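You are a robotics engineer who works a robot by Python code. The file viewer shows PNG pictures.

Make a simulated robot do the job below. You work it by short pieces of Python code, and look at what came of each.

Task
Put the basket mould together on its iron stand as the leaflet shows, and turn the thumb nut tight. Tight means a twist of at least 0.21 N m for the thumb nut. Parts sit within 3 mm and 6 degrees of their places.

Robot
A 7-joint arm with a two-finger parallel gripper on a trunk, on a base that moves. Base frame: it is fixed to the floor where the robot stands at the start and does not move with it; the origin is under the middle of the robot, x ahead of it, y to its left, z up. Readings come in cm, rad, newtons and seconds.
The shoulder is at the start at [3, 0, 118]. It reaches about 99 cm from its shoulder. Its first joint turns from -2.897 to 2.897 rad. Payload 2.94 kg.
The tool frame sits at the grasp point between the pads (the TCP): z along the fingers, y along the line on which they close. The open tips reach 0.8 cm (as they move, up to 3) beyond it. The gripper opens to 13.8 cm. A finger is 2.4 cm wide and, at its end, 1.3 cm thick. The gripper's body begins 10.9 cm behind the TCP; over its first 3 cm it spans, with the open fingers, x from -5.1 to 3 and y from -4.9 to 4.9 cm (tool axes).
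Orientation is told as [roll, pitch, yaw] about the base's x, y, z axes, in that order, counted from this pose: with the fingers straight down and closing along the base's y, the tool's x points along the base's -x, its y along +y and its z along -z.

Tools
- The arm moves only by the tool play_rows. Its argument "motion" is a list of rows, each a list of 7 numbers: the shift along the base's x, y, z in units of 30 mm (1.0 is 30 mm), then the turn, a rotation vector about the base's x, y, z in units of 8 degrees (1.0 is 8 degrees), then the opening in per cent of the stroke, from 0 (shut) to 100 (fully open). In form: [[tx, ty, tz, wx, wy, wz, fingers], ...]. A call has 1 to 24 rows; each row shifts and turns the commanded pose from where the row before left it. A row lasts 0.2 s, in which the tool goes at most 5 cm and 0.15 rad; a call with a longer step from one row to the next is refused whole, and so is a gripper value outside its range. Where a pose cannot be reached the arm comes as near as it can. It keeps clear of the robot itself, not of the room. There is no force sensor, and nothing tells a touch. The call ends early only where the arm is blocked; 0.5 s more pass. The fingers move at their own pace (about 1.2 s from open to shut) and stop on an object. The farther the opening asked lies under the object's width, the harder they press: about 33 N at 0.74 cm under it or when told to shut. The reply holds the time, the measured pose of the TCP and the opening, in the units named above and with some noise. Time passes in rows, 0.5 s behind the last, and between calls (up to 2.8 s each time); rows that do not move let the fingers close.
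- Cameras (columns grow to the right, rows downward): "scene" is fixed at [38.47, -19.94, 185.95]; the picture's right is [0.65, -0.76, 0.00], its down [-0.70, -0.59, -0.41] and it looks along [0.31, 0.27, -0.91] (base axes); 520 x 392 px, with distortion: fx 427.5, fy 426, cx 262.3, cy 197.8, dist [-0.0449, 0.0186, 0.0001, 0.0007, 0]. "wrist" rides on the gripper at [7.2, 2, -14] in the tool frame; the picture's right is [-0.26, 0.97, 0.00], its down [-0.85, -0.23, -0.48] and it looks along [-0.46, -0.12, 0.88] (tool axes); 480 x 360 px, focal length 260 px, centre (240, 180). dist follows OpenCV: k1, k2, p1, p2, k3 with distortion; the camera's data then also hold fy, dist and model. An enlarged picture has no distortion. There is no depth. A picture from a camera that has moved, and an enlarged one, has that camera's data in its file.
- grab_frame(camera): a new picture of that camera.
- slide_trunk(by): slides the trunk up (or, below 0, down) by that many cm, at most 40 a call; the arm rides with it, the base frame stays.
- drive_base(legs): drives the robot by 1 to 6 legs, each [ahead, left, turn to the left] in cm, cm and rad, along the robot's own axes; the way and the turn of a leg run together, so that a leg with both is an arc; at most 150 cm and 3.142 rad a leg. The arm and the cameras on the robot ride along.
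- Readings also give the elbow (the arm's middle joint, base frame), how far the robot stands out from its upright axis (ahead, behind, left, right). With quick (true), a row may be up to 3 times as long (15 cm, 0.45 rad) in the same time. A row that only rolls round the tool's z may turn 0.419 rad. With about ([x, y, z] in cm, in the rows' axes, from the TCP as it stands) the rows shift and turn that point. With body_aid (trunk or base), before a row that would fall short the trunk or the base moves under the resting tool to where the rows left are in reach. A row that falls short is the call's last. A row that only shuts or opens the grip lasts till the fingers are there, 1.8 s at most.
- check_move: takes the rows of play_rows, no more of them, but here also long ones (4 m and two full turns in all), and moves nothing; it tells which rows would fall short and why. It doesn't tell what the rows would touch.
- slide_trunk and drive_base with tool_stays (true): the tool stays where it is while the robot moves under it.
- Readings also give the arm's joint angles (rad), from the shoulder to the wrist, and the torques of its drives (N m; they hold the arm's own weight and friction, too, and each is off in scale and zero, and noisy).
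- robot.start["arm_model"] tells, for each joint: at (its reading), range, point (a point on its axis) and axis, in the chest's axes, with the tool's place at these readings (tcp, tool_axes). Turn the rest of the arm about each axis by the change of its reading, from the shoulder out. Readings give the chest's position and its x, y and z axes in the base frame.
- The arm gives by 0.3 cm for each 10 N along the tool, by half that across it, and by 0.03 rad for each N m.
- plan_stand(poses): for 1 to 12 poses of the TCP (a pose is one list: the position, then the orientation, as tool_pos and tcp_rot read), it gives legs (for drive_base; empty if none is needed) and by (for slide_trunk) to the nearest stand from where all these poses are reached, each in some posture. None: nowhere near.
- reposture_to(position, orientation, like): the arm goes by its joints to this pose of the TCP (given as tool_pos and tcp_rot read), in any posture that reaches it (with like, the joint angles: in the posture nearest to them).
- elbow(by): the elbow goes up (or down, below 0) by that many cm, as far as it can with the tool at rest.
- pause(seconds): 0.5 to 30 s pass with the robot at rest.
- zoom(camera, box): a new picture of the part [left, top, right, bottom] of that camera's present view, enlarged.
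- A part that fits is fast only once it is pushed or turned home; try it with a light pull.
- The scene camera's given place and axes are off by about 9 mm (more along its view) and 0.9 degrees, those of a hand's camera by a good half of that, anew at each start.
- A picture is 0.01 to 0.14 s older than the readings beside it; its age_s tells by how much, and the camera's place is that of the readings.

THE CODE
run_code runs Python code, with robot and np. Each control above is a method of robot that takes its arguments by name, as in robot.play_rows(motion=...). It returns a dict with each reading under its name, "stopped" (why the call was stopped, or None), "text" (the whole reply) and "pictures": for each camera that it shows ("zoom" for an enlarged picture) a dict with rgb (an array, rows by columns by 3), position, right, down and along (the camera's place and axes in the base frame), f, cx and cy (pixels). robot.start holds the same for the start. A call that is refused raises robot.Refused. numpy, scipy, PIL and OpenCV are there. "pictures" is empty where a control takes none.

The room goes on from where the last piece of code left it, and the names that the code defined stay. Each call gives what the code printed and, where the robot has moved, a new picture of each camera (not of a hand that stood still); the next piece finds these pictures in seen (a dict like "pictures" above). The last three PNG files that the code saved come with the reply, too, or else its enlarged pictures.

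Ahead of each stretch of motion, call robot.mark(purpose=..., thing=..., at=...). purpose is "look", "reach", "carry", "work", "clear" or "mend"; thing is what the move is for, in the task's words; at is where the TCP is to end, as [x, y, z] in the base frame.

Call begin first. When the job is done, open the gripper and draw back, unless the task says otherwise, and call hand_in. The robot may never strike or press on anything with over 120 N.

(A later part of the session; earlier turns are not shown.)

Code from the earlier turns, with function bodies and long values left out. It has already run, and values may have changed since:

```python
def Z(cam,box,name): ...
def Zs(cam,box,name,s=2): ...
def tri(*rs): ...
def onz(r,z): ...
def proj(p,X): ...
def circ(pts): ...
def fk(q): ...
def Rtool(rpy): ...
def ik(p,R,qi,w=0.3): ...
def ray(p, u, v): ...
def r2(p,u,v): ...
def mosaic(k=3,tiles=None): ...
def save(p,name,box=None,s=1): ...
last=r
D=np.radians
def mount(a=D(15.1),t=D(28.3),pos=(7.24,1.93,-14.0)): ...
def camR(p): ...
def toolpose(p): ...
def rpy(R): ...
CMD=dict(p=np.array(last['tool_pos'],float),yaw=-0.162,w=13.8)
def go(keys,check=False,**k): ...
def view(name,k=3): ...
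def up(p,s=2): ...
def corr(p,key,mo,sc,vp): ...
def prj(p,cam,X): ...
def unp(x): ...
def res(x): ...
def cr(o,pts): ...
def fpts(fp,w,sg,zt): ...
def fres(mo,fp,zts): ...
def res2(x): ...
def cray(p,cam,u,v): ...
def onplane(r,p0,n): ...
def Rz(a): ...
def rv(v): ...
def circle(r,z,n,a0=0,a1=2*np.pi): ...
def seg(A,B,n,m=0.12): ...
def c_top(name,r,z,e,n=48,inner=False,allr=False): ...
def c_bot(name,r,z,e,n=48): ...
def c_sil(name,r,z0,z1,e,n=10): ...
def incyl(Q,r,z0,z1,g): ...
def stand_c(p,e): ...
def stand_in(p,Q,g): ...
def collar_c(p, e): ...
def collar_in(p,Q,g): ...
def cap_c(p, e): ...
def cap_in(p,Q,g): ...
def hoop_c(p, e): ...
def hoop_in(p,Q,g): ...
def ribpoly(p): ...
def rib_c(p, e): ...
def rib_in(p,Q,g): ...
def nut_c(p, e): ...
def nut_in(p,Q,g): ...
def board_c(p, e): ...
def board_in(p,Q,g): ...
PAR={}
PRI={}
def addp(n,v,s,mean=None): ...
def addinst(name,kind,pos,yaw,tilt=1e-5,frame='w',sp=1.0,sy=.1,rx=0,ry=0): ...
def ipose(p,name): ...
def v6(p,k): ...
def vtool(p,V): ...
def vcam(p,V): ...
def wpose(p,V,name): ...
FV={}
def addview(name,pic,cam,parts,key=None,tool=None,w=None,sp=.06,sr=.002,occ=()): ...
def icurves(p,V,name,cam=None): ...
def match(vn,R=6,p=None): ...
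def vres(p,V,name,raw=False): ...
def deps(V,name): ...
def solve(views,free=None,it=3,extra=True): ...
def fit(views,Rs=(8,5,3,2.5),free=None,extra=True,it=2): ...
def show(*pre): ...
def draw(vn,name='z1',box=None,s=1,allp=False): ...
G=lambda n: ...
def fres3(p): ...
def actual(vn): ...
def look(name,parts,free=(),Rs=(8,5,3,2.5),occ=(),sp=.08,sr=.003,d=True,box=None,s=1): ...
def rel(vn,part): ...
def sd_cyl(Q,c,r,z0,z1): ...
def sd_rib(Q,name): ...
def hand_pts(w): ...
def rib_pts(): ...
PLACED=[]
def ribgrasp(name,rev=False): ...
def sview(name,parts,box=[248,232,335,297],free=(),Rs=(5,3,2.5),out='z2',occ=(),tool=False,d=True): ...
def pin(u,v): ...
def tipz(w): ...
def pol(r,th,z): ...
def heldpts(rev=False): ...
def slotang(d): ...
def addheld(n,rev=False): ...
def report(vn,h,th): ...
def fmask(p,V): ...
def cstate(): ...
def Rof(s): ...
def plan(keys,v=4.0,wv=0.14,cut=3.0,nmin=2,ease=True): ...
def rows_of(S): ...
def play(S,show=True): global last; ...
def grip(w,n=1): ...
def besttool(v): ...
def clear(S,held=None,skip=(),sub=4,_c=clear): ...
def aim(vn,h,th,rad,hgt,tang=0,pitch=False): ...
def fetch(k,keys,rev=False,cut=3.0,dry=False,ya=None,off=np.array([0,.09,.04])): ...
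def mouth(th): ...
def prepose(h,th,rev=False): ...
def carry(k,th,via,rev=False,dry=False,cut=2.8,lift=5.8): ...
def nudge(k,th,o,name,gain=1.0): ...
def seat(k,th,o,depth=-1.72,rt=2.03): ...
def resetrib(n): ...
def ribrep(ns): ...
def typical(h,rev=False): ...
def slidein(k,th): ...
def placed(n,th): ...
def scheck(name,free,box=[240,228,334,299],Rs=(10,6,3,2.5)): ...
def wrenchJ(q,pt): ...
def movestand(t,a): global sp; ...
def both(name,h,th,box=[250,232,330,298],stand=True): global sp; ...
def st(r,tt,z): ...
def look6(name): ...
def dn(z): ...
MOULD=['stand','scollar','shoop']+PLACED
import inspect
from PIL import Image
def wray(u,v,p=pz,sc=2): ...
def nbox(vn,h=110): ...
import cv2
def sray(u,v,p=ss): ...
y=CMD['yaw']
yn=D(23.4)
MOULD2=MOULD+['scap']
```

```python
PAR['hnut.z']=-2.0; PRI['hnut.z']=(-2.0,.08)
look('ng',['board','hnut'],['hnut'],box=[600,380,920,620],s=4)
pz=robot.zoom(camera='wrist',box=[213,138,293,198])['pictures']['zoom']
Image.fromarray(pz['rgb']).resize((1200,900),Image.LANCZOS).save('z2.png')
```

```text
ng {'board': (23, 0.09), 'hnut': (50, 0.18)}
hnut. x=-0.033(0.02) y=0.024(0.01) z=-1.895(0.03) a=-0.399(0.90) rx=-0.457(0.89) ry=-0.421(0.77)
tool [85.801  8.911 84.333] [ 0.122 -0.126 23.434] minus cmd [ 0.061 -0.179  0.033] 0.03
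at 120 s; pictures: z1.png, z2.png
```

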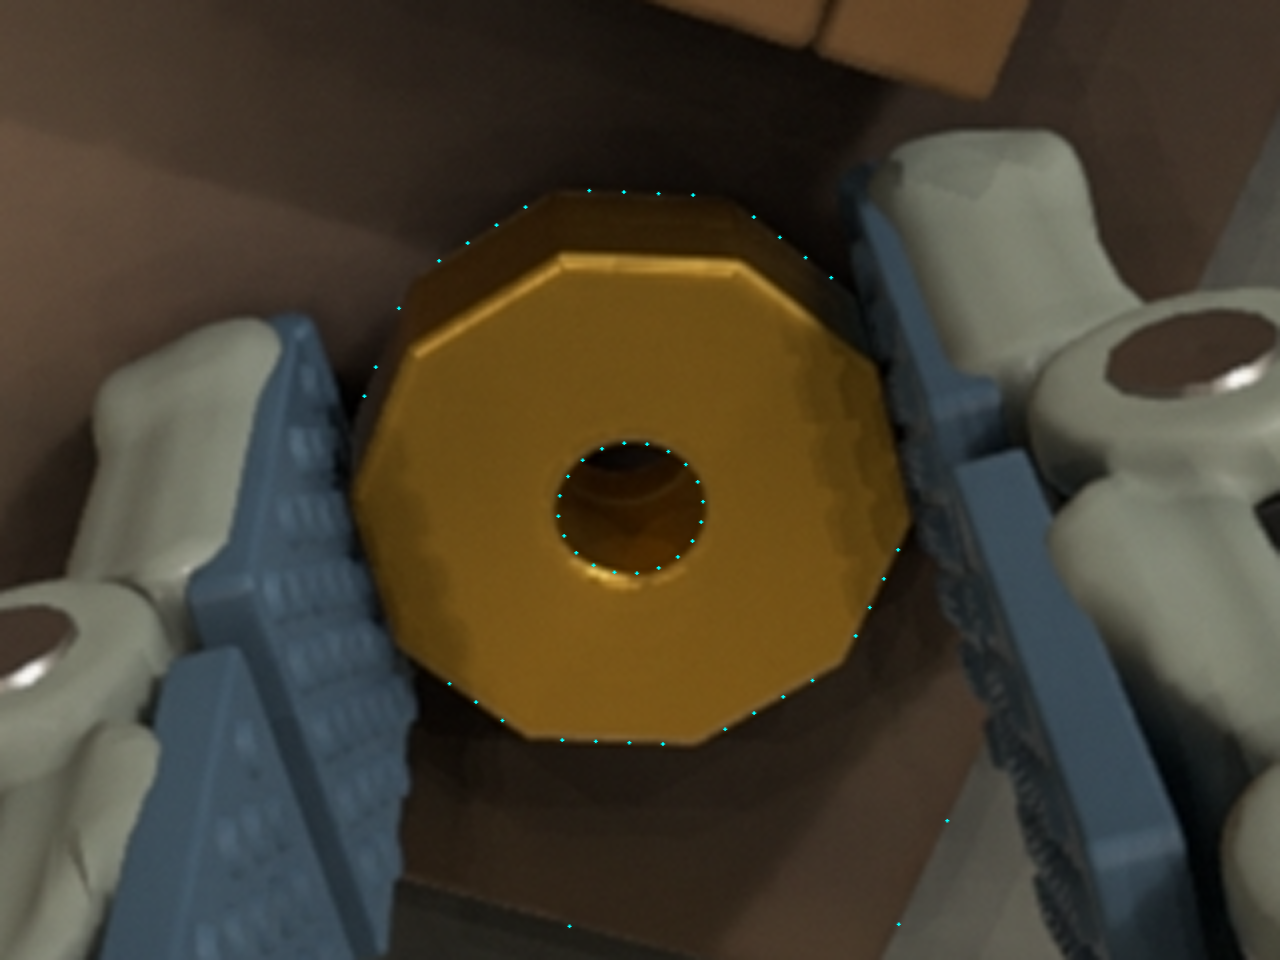

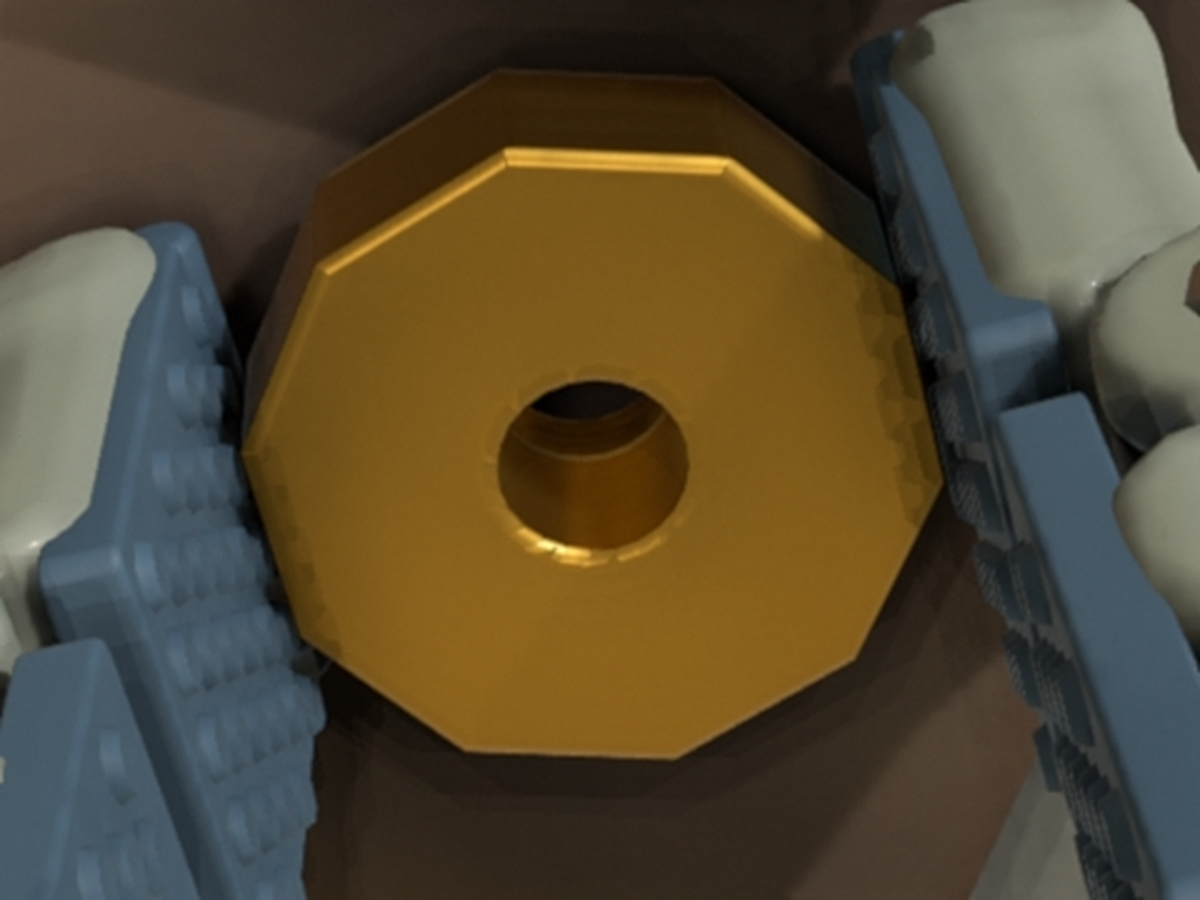

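```python
print(robot.start['arm_model'])
yS=D(170)
keys=[([85.74,9.09,91],D(30),2.0),([76,1.5,104],D(85),2.0),([62.085,-8.005,108.5],D(160),2.0),([62.085,-8.005,104.4],yS,2.0)]
S=plan(keys,cut=[3,6,3],wv=0.145)
print(len(S)); print(np.round(S[:,:4],2)); print(robot.check_move(motion=rows_of(S[:24]))['text'])
```

```text
{'at': [-0.13753, 0.17837, 0.61313, 1.93522, -0.11711, 1.06291, 0.80023], 'range': [[-2.86234, 2.86234], [-1.46608, 2.05949], [-2.56563, 2.56563], [0.03491, 2.56563], [-2.86234, 2.86234], [-2.00713, 2.00713], [-3.00197, 3.00197]], 'point': [[3.0, 0.0, -14.0], [3.0, 0.0, 0.0], [4.9, 0.26, 10.63], [11.78, 3.2, 34.93], [20.04, 11.13, 32.45], [34.52, 26.05, 20.88], [34.52, 26.05, 13.88]], 'axis': [[0.0, 0.0, -1.0], [-0.1371, 0.9906, 0.0], [0.1757, 0.0243, 0.9841], [-0.673, 0.7326, 0.102], [0.6087, 0.6269, -0.4863], [-0.7175, 0.6966, 0.0], [0.0001, 0.0, -1.0]], 'slides': [False, False, False, False, False, False, False], 'tcp': [34.53, 26.05, -6.32], 'tool_axes': [[-1.0, 0.0, -0.0001], [0.0, 1.0, 0.0], [0.0001, 0.0, -1.0]]}
20
[[ 85.74   9.09  86.27   0.44]
 [ 85.5    8.9   90.18   0.53]
 [ 84.26   7.93  92.97   0.67]
 [ 82.81   6.81  94.91   0.81]
 [ 81.36   5.68  96.84   0.96]
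 [ 79.91   4.55  98.78   1.1 ]
 [ 78.46   3.43 100.64   1.24]
 [ 77.     2.32 102.16   1.38]
 [ 75.51   1.24 103.37   1.53]
 [ 74.02   0.18 104.32   1.67]
 [ 72.51  -0.88 105.06   1.81]
 [ 71.    -1.92 105.62   1.95]
 [ 69.48  -2.95 106.11   2.1 ]
 [ 67.97  -3.99 106.6    2.24]
 [ 66.45  -5.02 107.09   2.38]
 [ 64.93  -6.06 107.58   2.52]
 [ 63.47  -7.06 107.93   2.67]
 [ 62.33  -7.84 107.47   2.81]
 [ 62.08  -8.01 105.57   2.92]
 [ 62.08  -8.01 104.4    2.97]]
every row is in reach
at 120 s; pictures: scene, wrist
```

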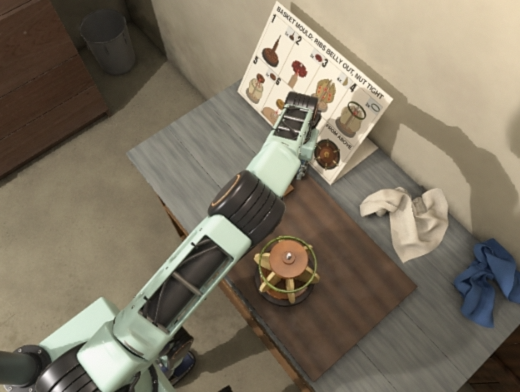

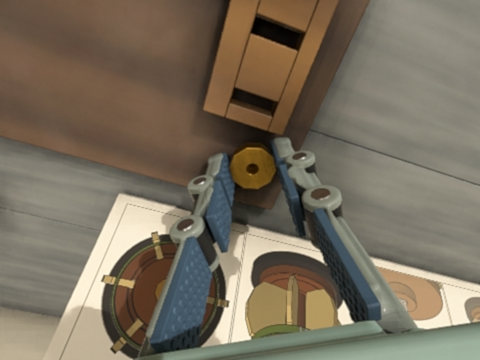

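```python
robot.mark(purpose='carry',thing='thumb nut',at=[62.085,-8.005,103.0])
play(S); print(last['text'])
look('np',MOULD2+['hnut','board'],[])
print(rel('np','hnut'))
```

```text
t 124.8 rows 20 cmd [ 62.085  -8.005 104.4  ] 170.0 [0. 0.] | read [61.98, -8.05, 104.45] [0.005, -0.004, 2.966] w 3.18 
   q [1.051, 0.712, 1.381, 2.018, -0.796, 1.122, -2.436] tau [1.16, -7.1, 5.81, -7.86, 0.07, 0.01, -0.04] trunk [-40.0, 5.4]
time_s: 124.8
tool_pos: [61.98, -8.05, 104.45]
tcp_rot: [0.005, -0.004, 2.966]
gripper_width: 3.18
joint angles: [1.051, 0.712, 1.381, 2.018, -0.796, 1.122, -2.436]
joint torques: [1.16, -7.1, 5.81, -7.86, 0.07, 0.01, -0.04]
elbow: [32.83, -22.42, 144.63]
joints allow a turn about the tool's z of: [6.109, -0.873]
trunk travel left (down, up): [-40.0, 5.4]
robot x, y, heading: [18.44, -0.64, -0.162]
stands out: [54.1, 28.3, 28.3, 28.3]
chest position: [18.38, -0.46, 118.07]
chest axes: [[0.9869, -0.1611, 0.0], [0.1611, 0.9869, 0.0001], [0.0, -0.0001, 1.0]]
np {'stand': (44, 0.72), 'shoop': (54, 0.65), 's1': (13, 0.6), 's2': (31, 0.95), 's3': (36, 1.31), 's6': (31, 0.34), 'scap': (45, 0.88), 'hnut': (51, 0.98), 'board': (66, 0.6)}
tool [ 61.918  -8.054 104.28 ] [  0.034  -0.238 169.85 ] minus cmd [-0.167 -0.049 -0.12 ] -0.15
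(array([-0.097, -0.028, 18.323]), array([ -0.421,  -0.658, 169.453]))
at 125 s; pictures: scene, wrist, z1.png
```

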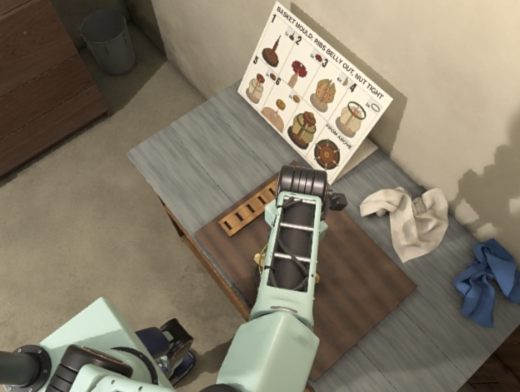

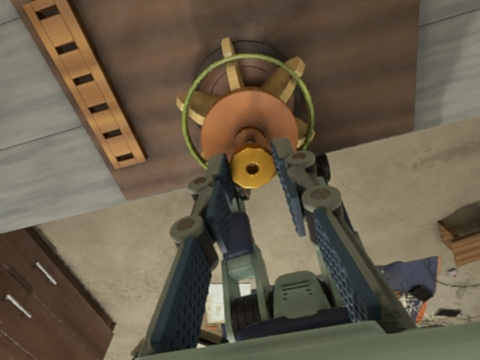

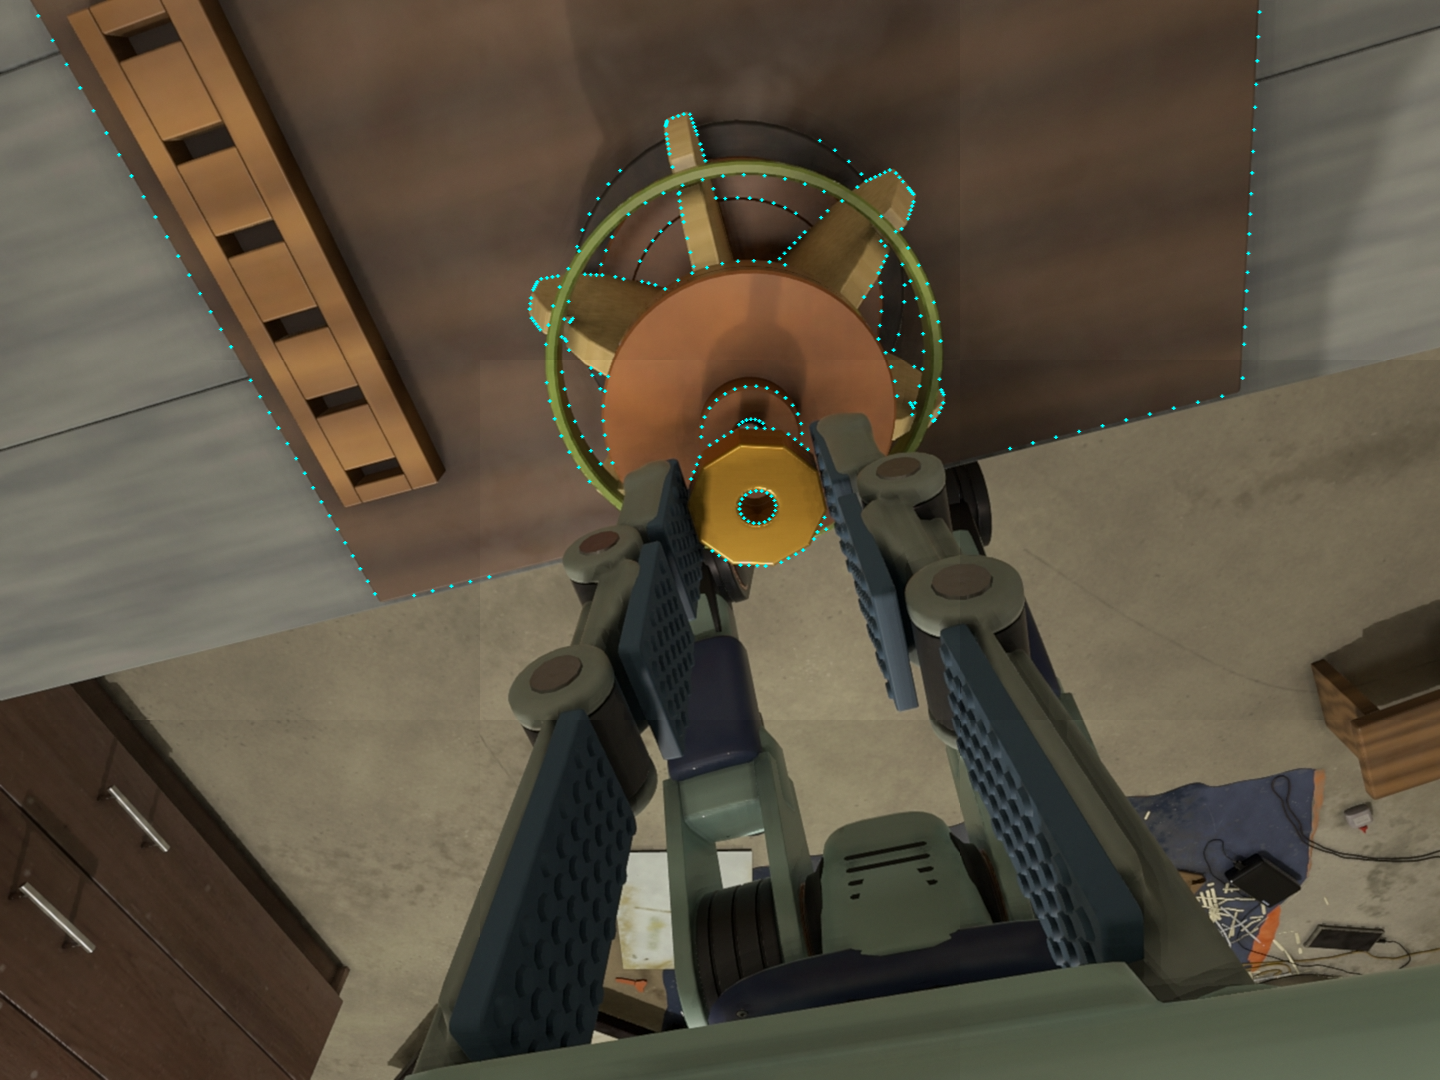

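```python
fit(['np'],Rs=(4,3,2.5),free=['Tnp.','hnut.','scap.'],extra=False); show('hnut.','scap.')
print(actual('np'),rel('np','hnut'),rel('np','scap'))
draw('np','z1',[600,340,920,580],4)
pz=robot.zoom(camera='wrist',box=[213,128,293,188])['pictures']['zoom']
Image.fromarray(pz['rgb']).resize((1200,900),Image.LANCZOS).save('z2.png')
print({k:round(float(v),3) for k,v in PAR.items() if k[:2] in('s_','k_','c_','st')})
```

```text
np {'stand': (43, 0.75), 'shoop': (53, 0.7), 's1': (12, 0.37), 's2': (30, 0.76), 's3': (36, 1.26), 's6': (33, 0.18), 'scap': (43, 0.22), 'hnut': (49, 0.38), 'board': (68, 0.76)}
hnut. x=0.070(0.02) y=0.017(0.01) z=-2.059(0.03) a=-0.292(0.93) rx=-0.809(1.09) ry=1.164(0.96)
scap. x=62.041(0.02) y=-8.084(0.01) z=97.219(0.06) a=-0.030(5.72) rx=-0.179(0.43) ry=-0.096(0.40)
(array([ 61.902,  -8.031, 104.278]), array([  0.086,  -0.18 , 169.832])) (array([-0.212,  0.018, 18.158]), array([ -0.722,   0.985, 169.534])) (array([ 0.005, -0.029, 13.157]), array([-0.179, -0.096, -0.03 ]))
{'s_rw': 6.163, 's_ri': 7.486, 's_zi': -1.681, 's_rg': 4.73, 's_rh': 1.905, 's_sw': 0.438, 's_rp': 1.303, 's_zs': 9.73, 's_rs': 0.397, 's_zp': 12.4, 's_zt': 15.916, 's_rq': 0.789, 's_rt': 0.304, 'c_sw': 0.46, 'c_r': 3.39, 'c_t': 0.976, 'c_rh': 0.862, 'c_zb': 1.123, 'c_rb': 1.388, 'k_r': 4.179, 'k_t': 1.482, 'k_rh': 0.46, 'k_zb': 0.946, 'k_rb': 1.383, 'stand.x': 62.035, 'stand.y': -8.055, 'stand.z': 84.062, 'stand.a': -0.17, 'stand.rx': 0.0, 'stand.ry': 0.0, 'stand2.x': 62.03, 'stand2.y': -8.058, 'stand2.z': 84.062, 'stand2.a': -0.17, 'stand2.rx': 0.0, 'stand2.ry': 0.0}
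at 125 s; pictures: z1.png, z2.png
```

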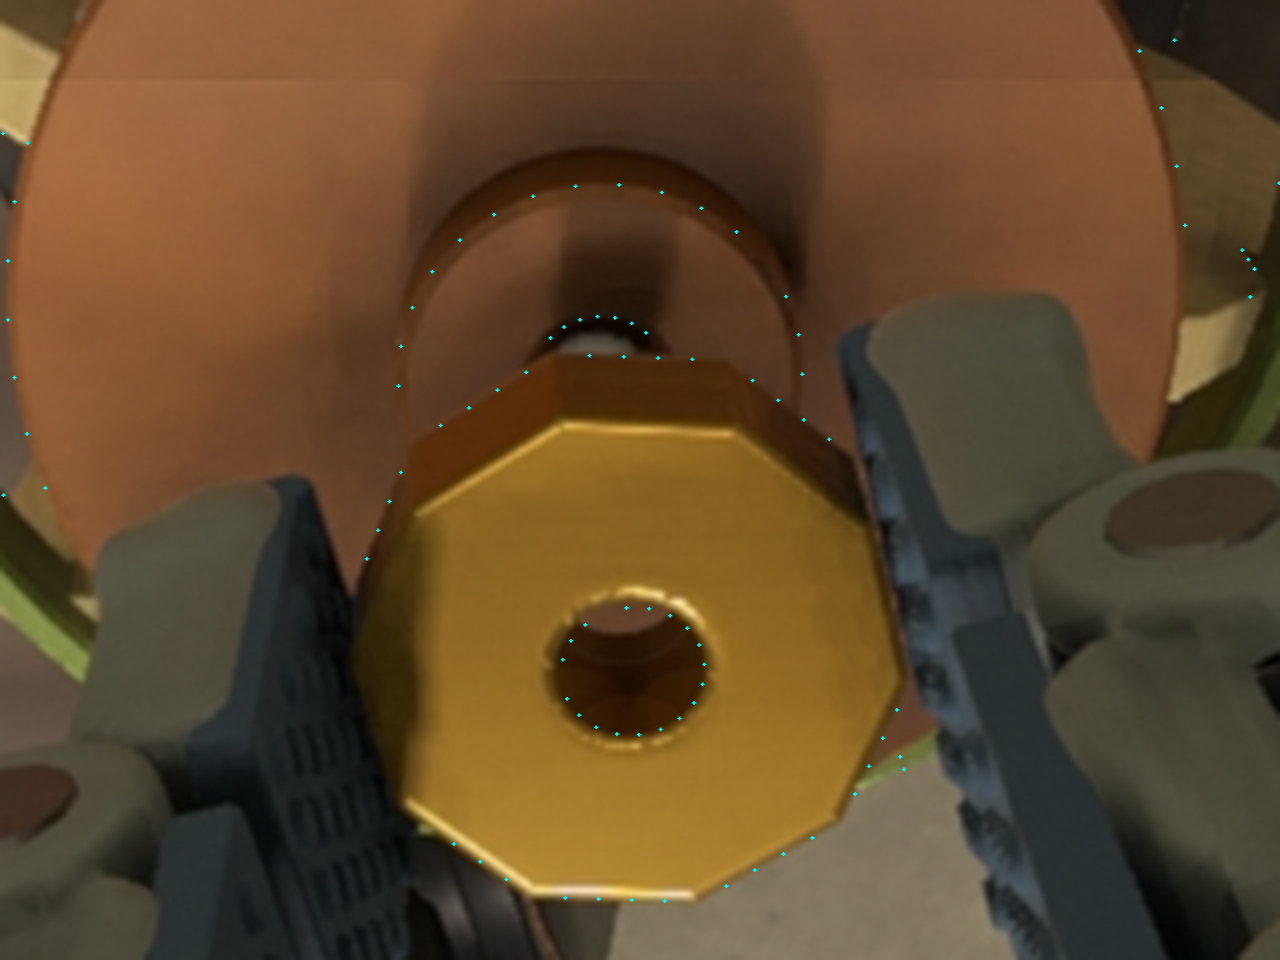

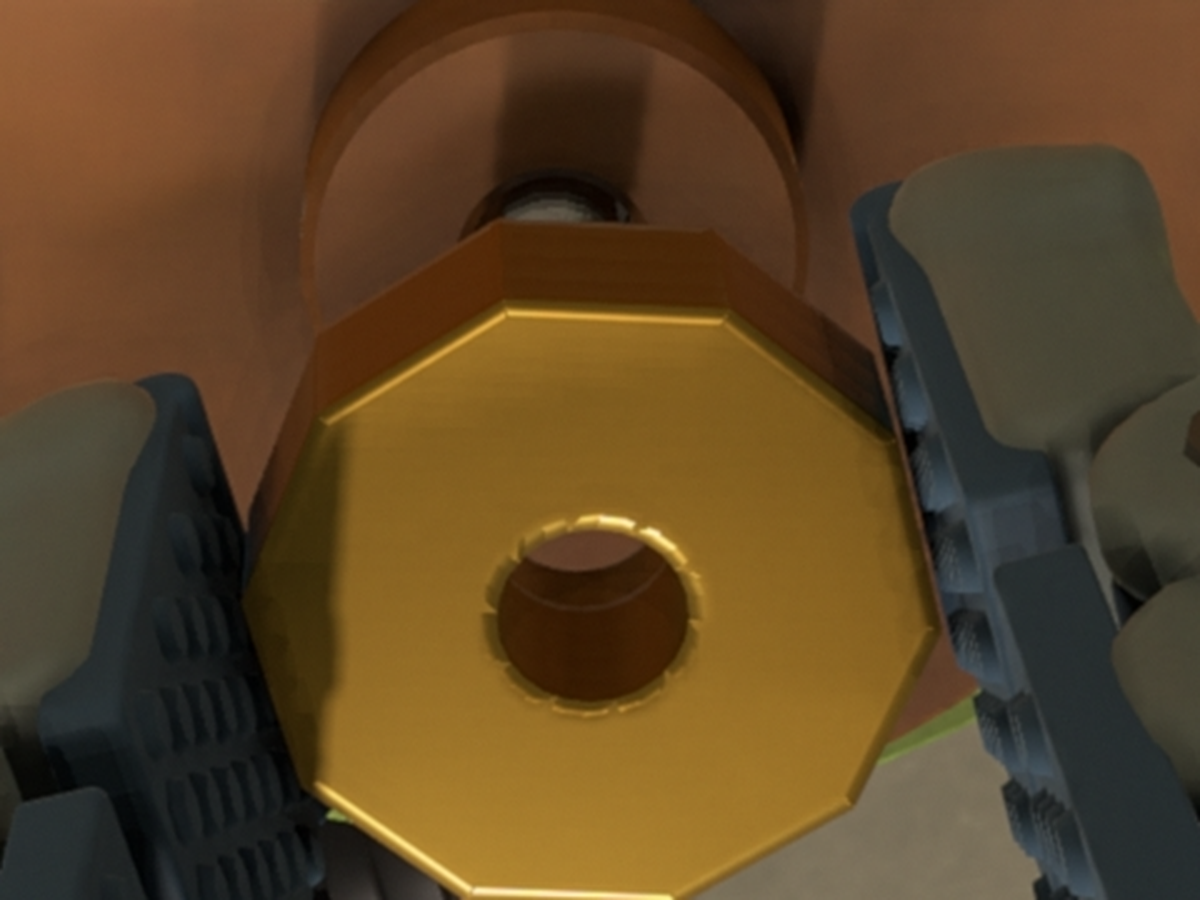

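```python
for k,v in dict(x=.03,y=.012,z=-2.01,a=0.,rx=0.,ry=0.).items(): PAR['hnut.'+k]=v; PRI['hnut.'+k]=(v,.05 if k in 'xyz' else .01)
go([([62.25,-8.02,103.7],yS,2.0)],v=0.5)
LM=['stand','shoop','scap']+PLACED+['board']
look('nq',LM,[],occ=['hnut'],box=[500,100,1000,600],s=2)
print(rel('nq','hnut'))
```

```text
t 125.7 rows 3 cmd [ 62.25  -8.02 103.7 ] 170.0 [0. 0.] | read [62.31, -8.1, 103.83] [0.005, -0.004, 2.965] w 3.18 
   q [1.037, 0.723, 1.361, 2.019, -0.808, 1.11, -2.429] tau [0.22, -6.74, 5.43, -8.24, -0.03, 0.0, 0.05] trunk [-40.0, 5.4]
nq {'stand': (42, 0.69), 'shoop': (55, 0.73), 'scap': (36, 0.15), 's1': (11, 0.58), 's2': (33, 1.12), 's3': (36, 1.41), 's5': (1, 0.29), 's6': (35, 0.32), 'board': (68, 0.72)}
tool [ 62.038  -8.107 103.622] [  0.122  -0.173 169.779] minus cmd [-0.212 -0.087 -0.078] -0.22
(array([-0.036, -0.062, 17.55 ]), array([  0.122,  -0.173, 169.779]))
at 126 s; pictures: scene, wrist, z1.png
```

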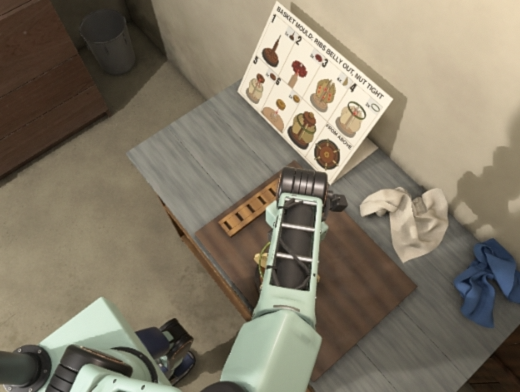

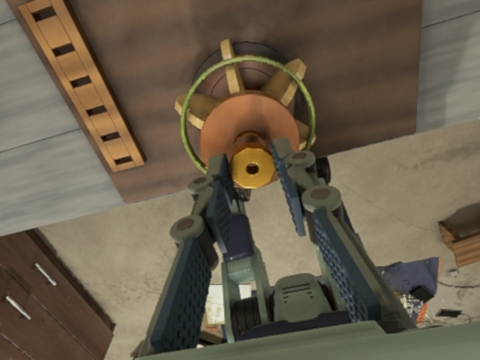

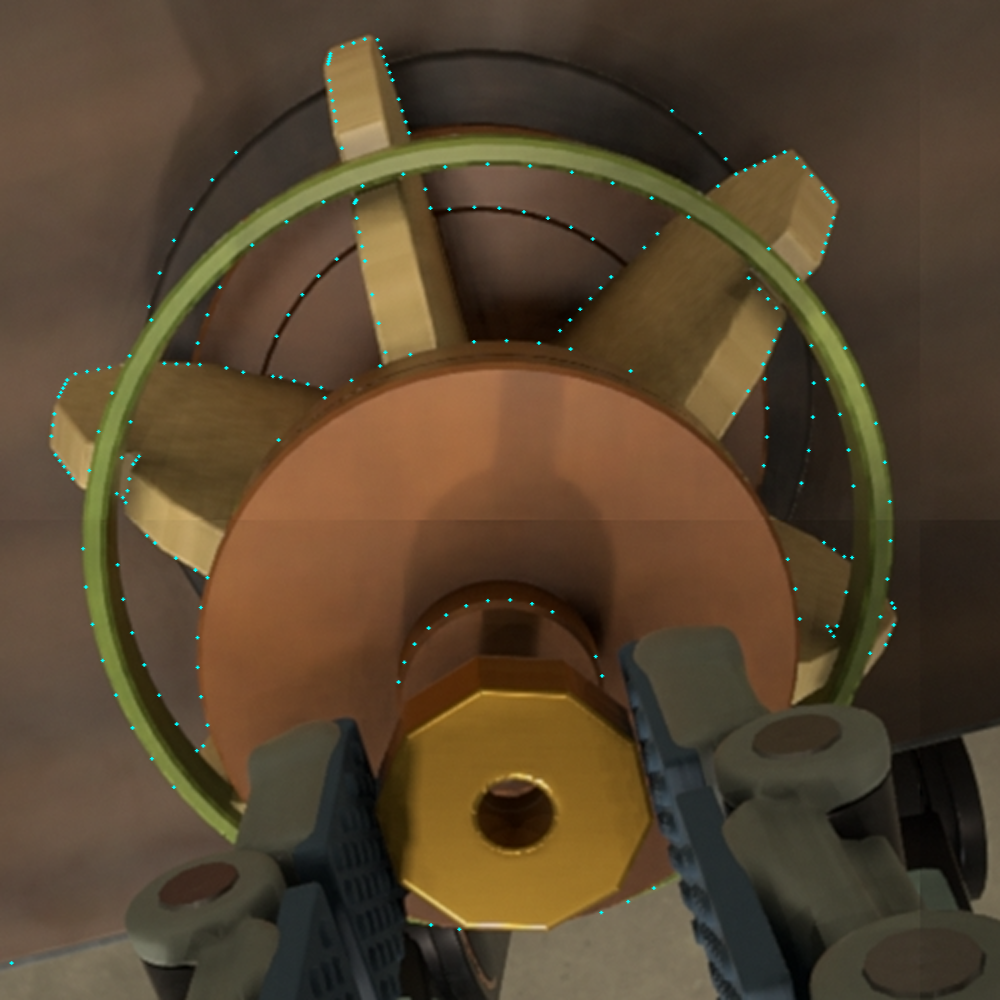

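```python
def holez(out='z2',vn=None):
    pz=robot.zoom(camera='wrist',box=[232,154,272,184])['pictures']['zoom']
    im=cv2.resize(pz['rgb'],(1200,900),interpolation=cv2.INTER_CUBIC); im=np.clip((im/255.)**.7*255,0,255).astype(np.uint8).copy()
    if vn:
        C,R=vcam(PAR,FV[vn]); sp_=ipose(PAR,'stand')[0]; tn=wpose(PAR,FV[vn],'hnut')[0]
        def dot(P,col):
            q=(P-C)@R; u=(pz['cx']+pz['f']*q[:,0]/q[:,2]+.5)*2.5-.5; v=(pz['cy']+pz['f']*q[:,1]/q[:,2]+.5)*2.5-.5
            for a,b in zip(u,v): cv2.circle(im,(int(round(a)),int(round(b))),2,col,-1)
        th=np.linspace(0,2*np.pi,48,endpoint=False); U=np.c_[np.cos(th),np.sin(th),0*th]
        dot(sp_+[0,0,PAR['s_zt']]+U*PAR['s_rt'],(255,0,0)); dot(sp_+[0,0,PAR['s_zt']-.1]+U*PAR['s_rs'],(255,0,255))
        dot(tn+U*.412,(0,255,255)); dot(tn-[0,0,1.38]+U*.412,(0,255,0))
    Image.fromarray(im).save(out+'.png')
holez('z2','nq'); holez('z3')
```

```text
at 126 s; pictures: z2.png, z3.png
```

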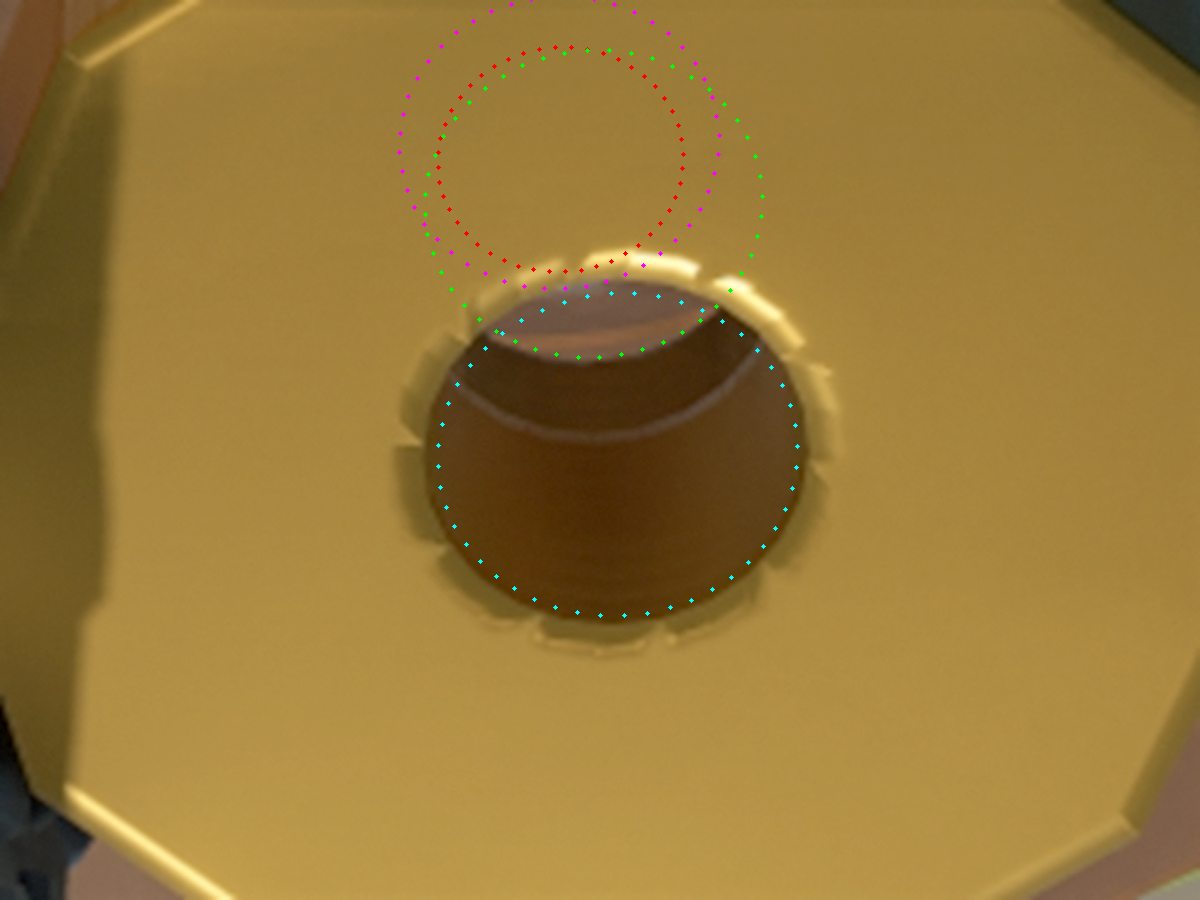

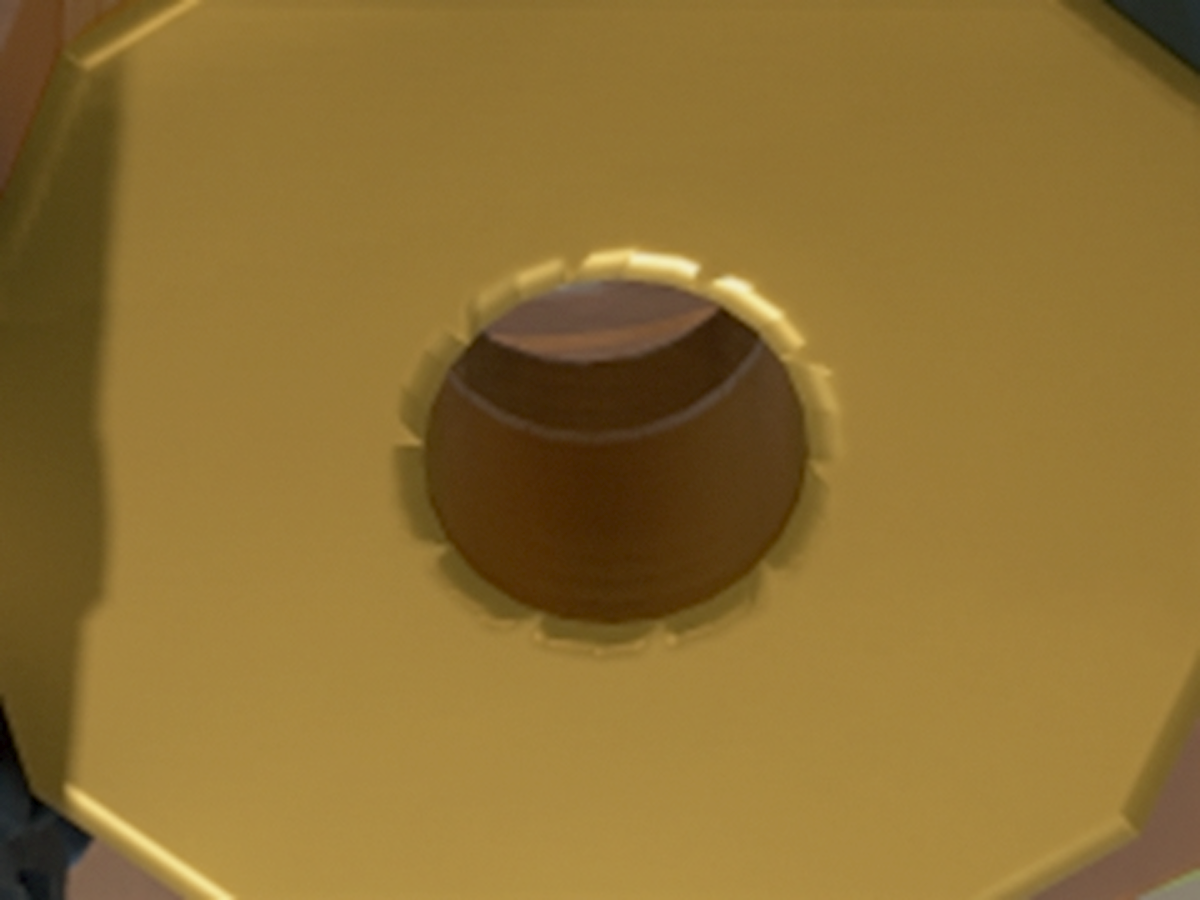

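```python
go([([62.285,-7.96,103.5],yS,2.0),([62.285,-7.96,103.05],yS,2.0)],v=0.3,cut=.05)
look('nr',LM,[],occ=['hnut'],d=False)
print(rel('nr','hnut')); holez('z2','nr')
```

```text
t 126.6 rows 4 cmd [ 62.285  -7.96  103.05 ] 170.0 [0. 0.] | read [62.24, -7.89, 103.49] [0.005, -0.004, 2.966] w 3.18 
   q [1.026, 0.728, 1.351, 2.019, -0.817, 1.105, -2.424] tau [0.69, -6.25, 4.64, -5.49, 0.0, -0.35, -0.06] trunk [-40.0, 5.4]
nr {'stand': (43, 0.55), 'shoop': (53, 0.85), 'scap': (37, 0.46), 's1': (10, 0.56), 's2': (35, 1.0), 's3': (36, 1.13), 's5': (1, 0.37), 's6': (35, 0.28), 'board': (67, 0.88)}
tool [ 62.101  -8.056 103.228] [  0.168  -0.156 169.771] minus cmd [-0.184 -0.096  0.178] -0.23
(array([ 0.027, -0.013, 17.157]), array([  0.168,  -0.156, 169.771]))
at 127 s; pictures: scene, wrist, z2.png
```

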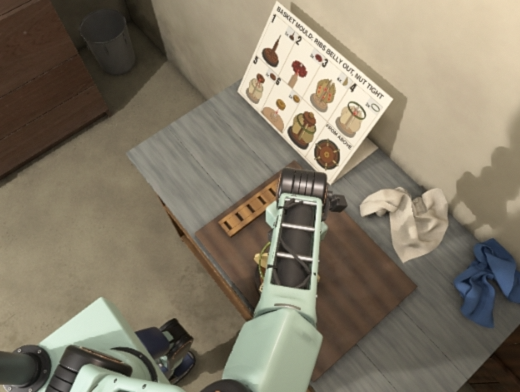

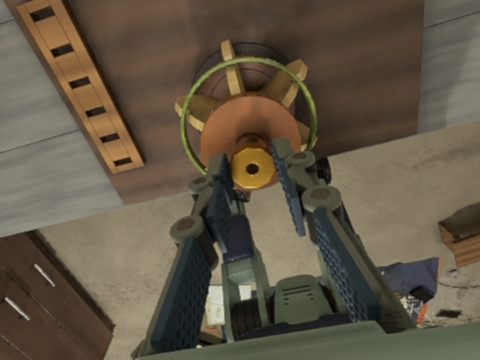

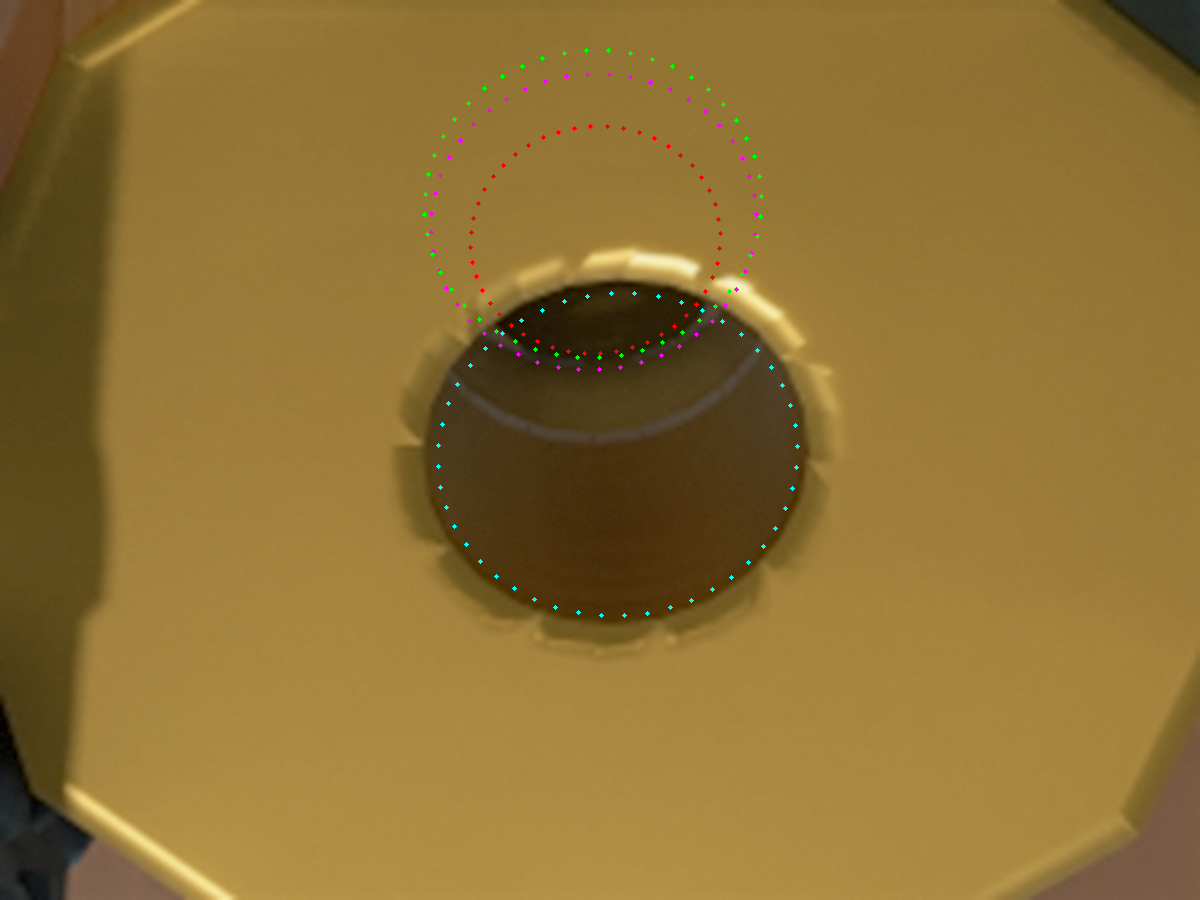

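```python
def holeav(out='z1',n=8,box=[242,158,262,173],g=2.2):
    A=np.mean([robot.zoom(camera='wrist',box=box)['pictures']['zoom']['rgb'].astype(float) for i in range(n)],0)
    im=cv2.resize(A,(1200,900),interpolation=cv2.INTER_CUBIC); Image.fromarray(np.clip(im*g,0,255).astype(np.uint8)).save(out+'.png'); return A
A=holeav()
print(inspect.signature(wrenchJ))
```

```text
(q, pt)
at 127 s; pictures: z1.png
```

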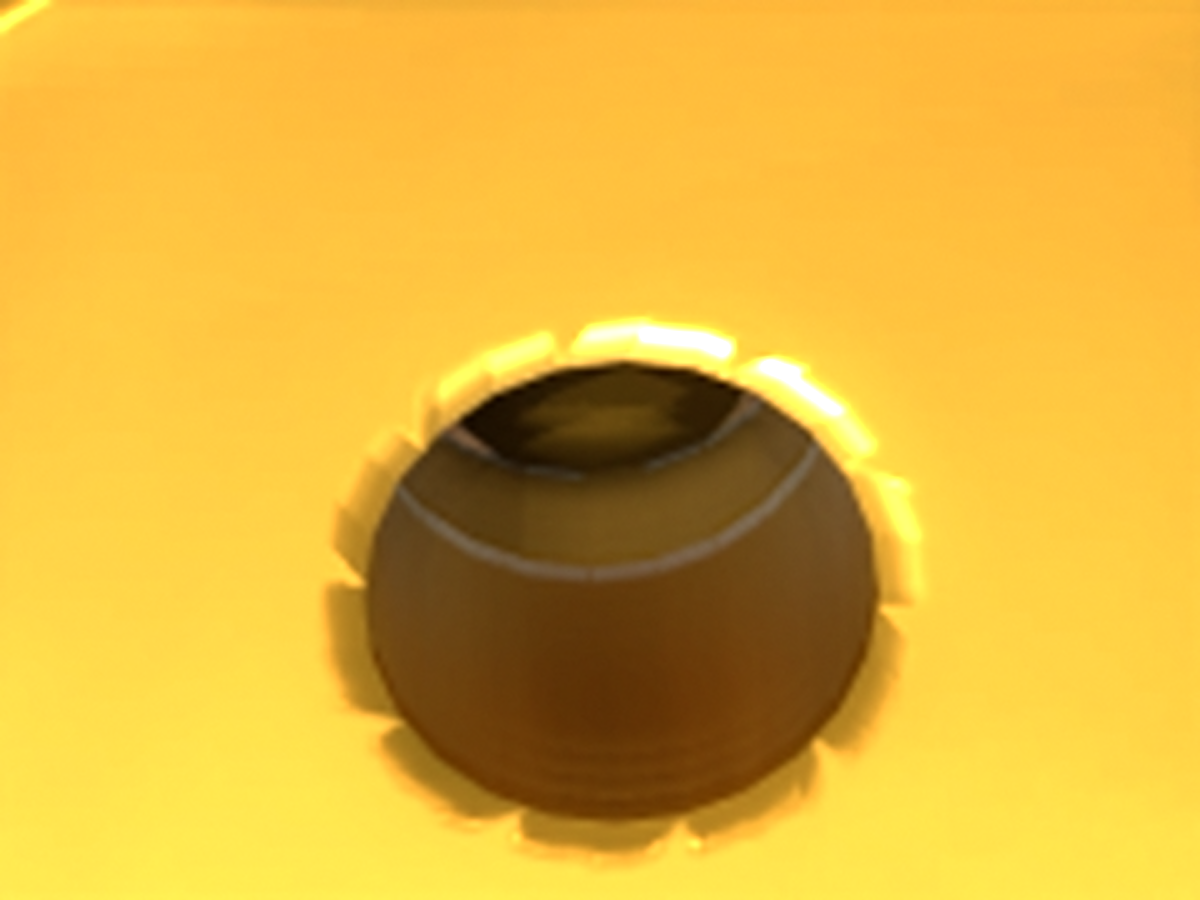

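```python
NL=[]
def turn(deg,dp=(0,0,0),wv=0.3,w=None):
    s0=cstate(); n=int(np.ceil(abs(D(deg))/wv+0.8)); wt=np.ones(n); 
    if n>2: wt[0]=.6; wt[-1]=.6
    f=np.cumsum(wt)/wt.sum(); d=np.r_[dp,D(deg),0,0,0]
    S=s0+f[:,None]*d
    if w is not None: S[:,4]=w
    return play(S)
def nlook(name,out='z1'):
    look(name,LM,[],occ=['hnut'],d=False,sp=.15)
    r=rel(name,'hnut'); NL.append((name,np.degrees(CMD['yaw']),CMD['p'].copy(),r[0],last['joint torques'],last['joint angles'],last['tcp_rot'][2],last['tool_pos']))
    print('nut',r[0],r[1],'lag deg',round((np.degrees(last['tcp_rot'][2]-CMD['yaw'])+180)%360-180,2)); draw(name,out,[500,100,1000,600],2)
robot.mark(purpose='work',thing='thumb nut',at=[62.2,-7.98,101.5])
turn(-108,(-.05,0,-.08))
nlook('n1'); holeav('z2',3)
```

```text
t 128.6 rows 8 cmd [ 62.235  -7.96  102.97 ] 62.0 [0. 0.] | read [62.09, -8.07, 103.06] [0.009, 0.004, 1.078] w 3.18 
   q [0.794, 0.445, 0.942, 2.025, -0.457, 0.906, -0.841] tau [-0.15, -7.27, 3.19, -11.52, 0.01, -1.14, -0.03] trunk [-40.0, 5.4]
n1 {'stand': (38, 0.49), 'shoop': (47, 1.13), 'scap': (42, 0.52), 's1': (39, 0.43), 's2': (33, 1.66), 's3': (5, 1.05), 's4': (37, 0.37), 'board': (66, 0.27)}
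tool [ 62.137  -8.068 102.942] [ 0.276  0.173 61.818] minus cmd [-0.098 -0.108 -0.028] -0.18
nut [ 0.094  0.018 16.87 ] [ 0.276  0.173 61.818] lag deg -0.24
at 129 s; pictures: scene, wrist, z1.png, z2.png
```

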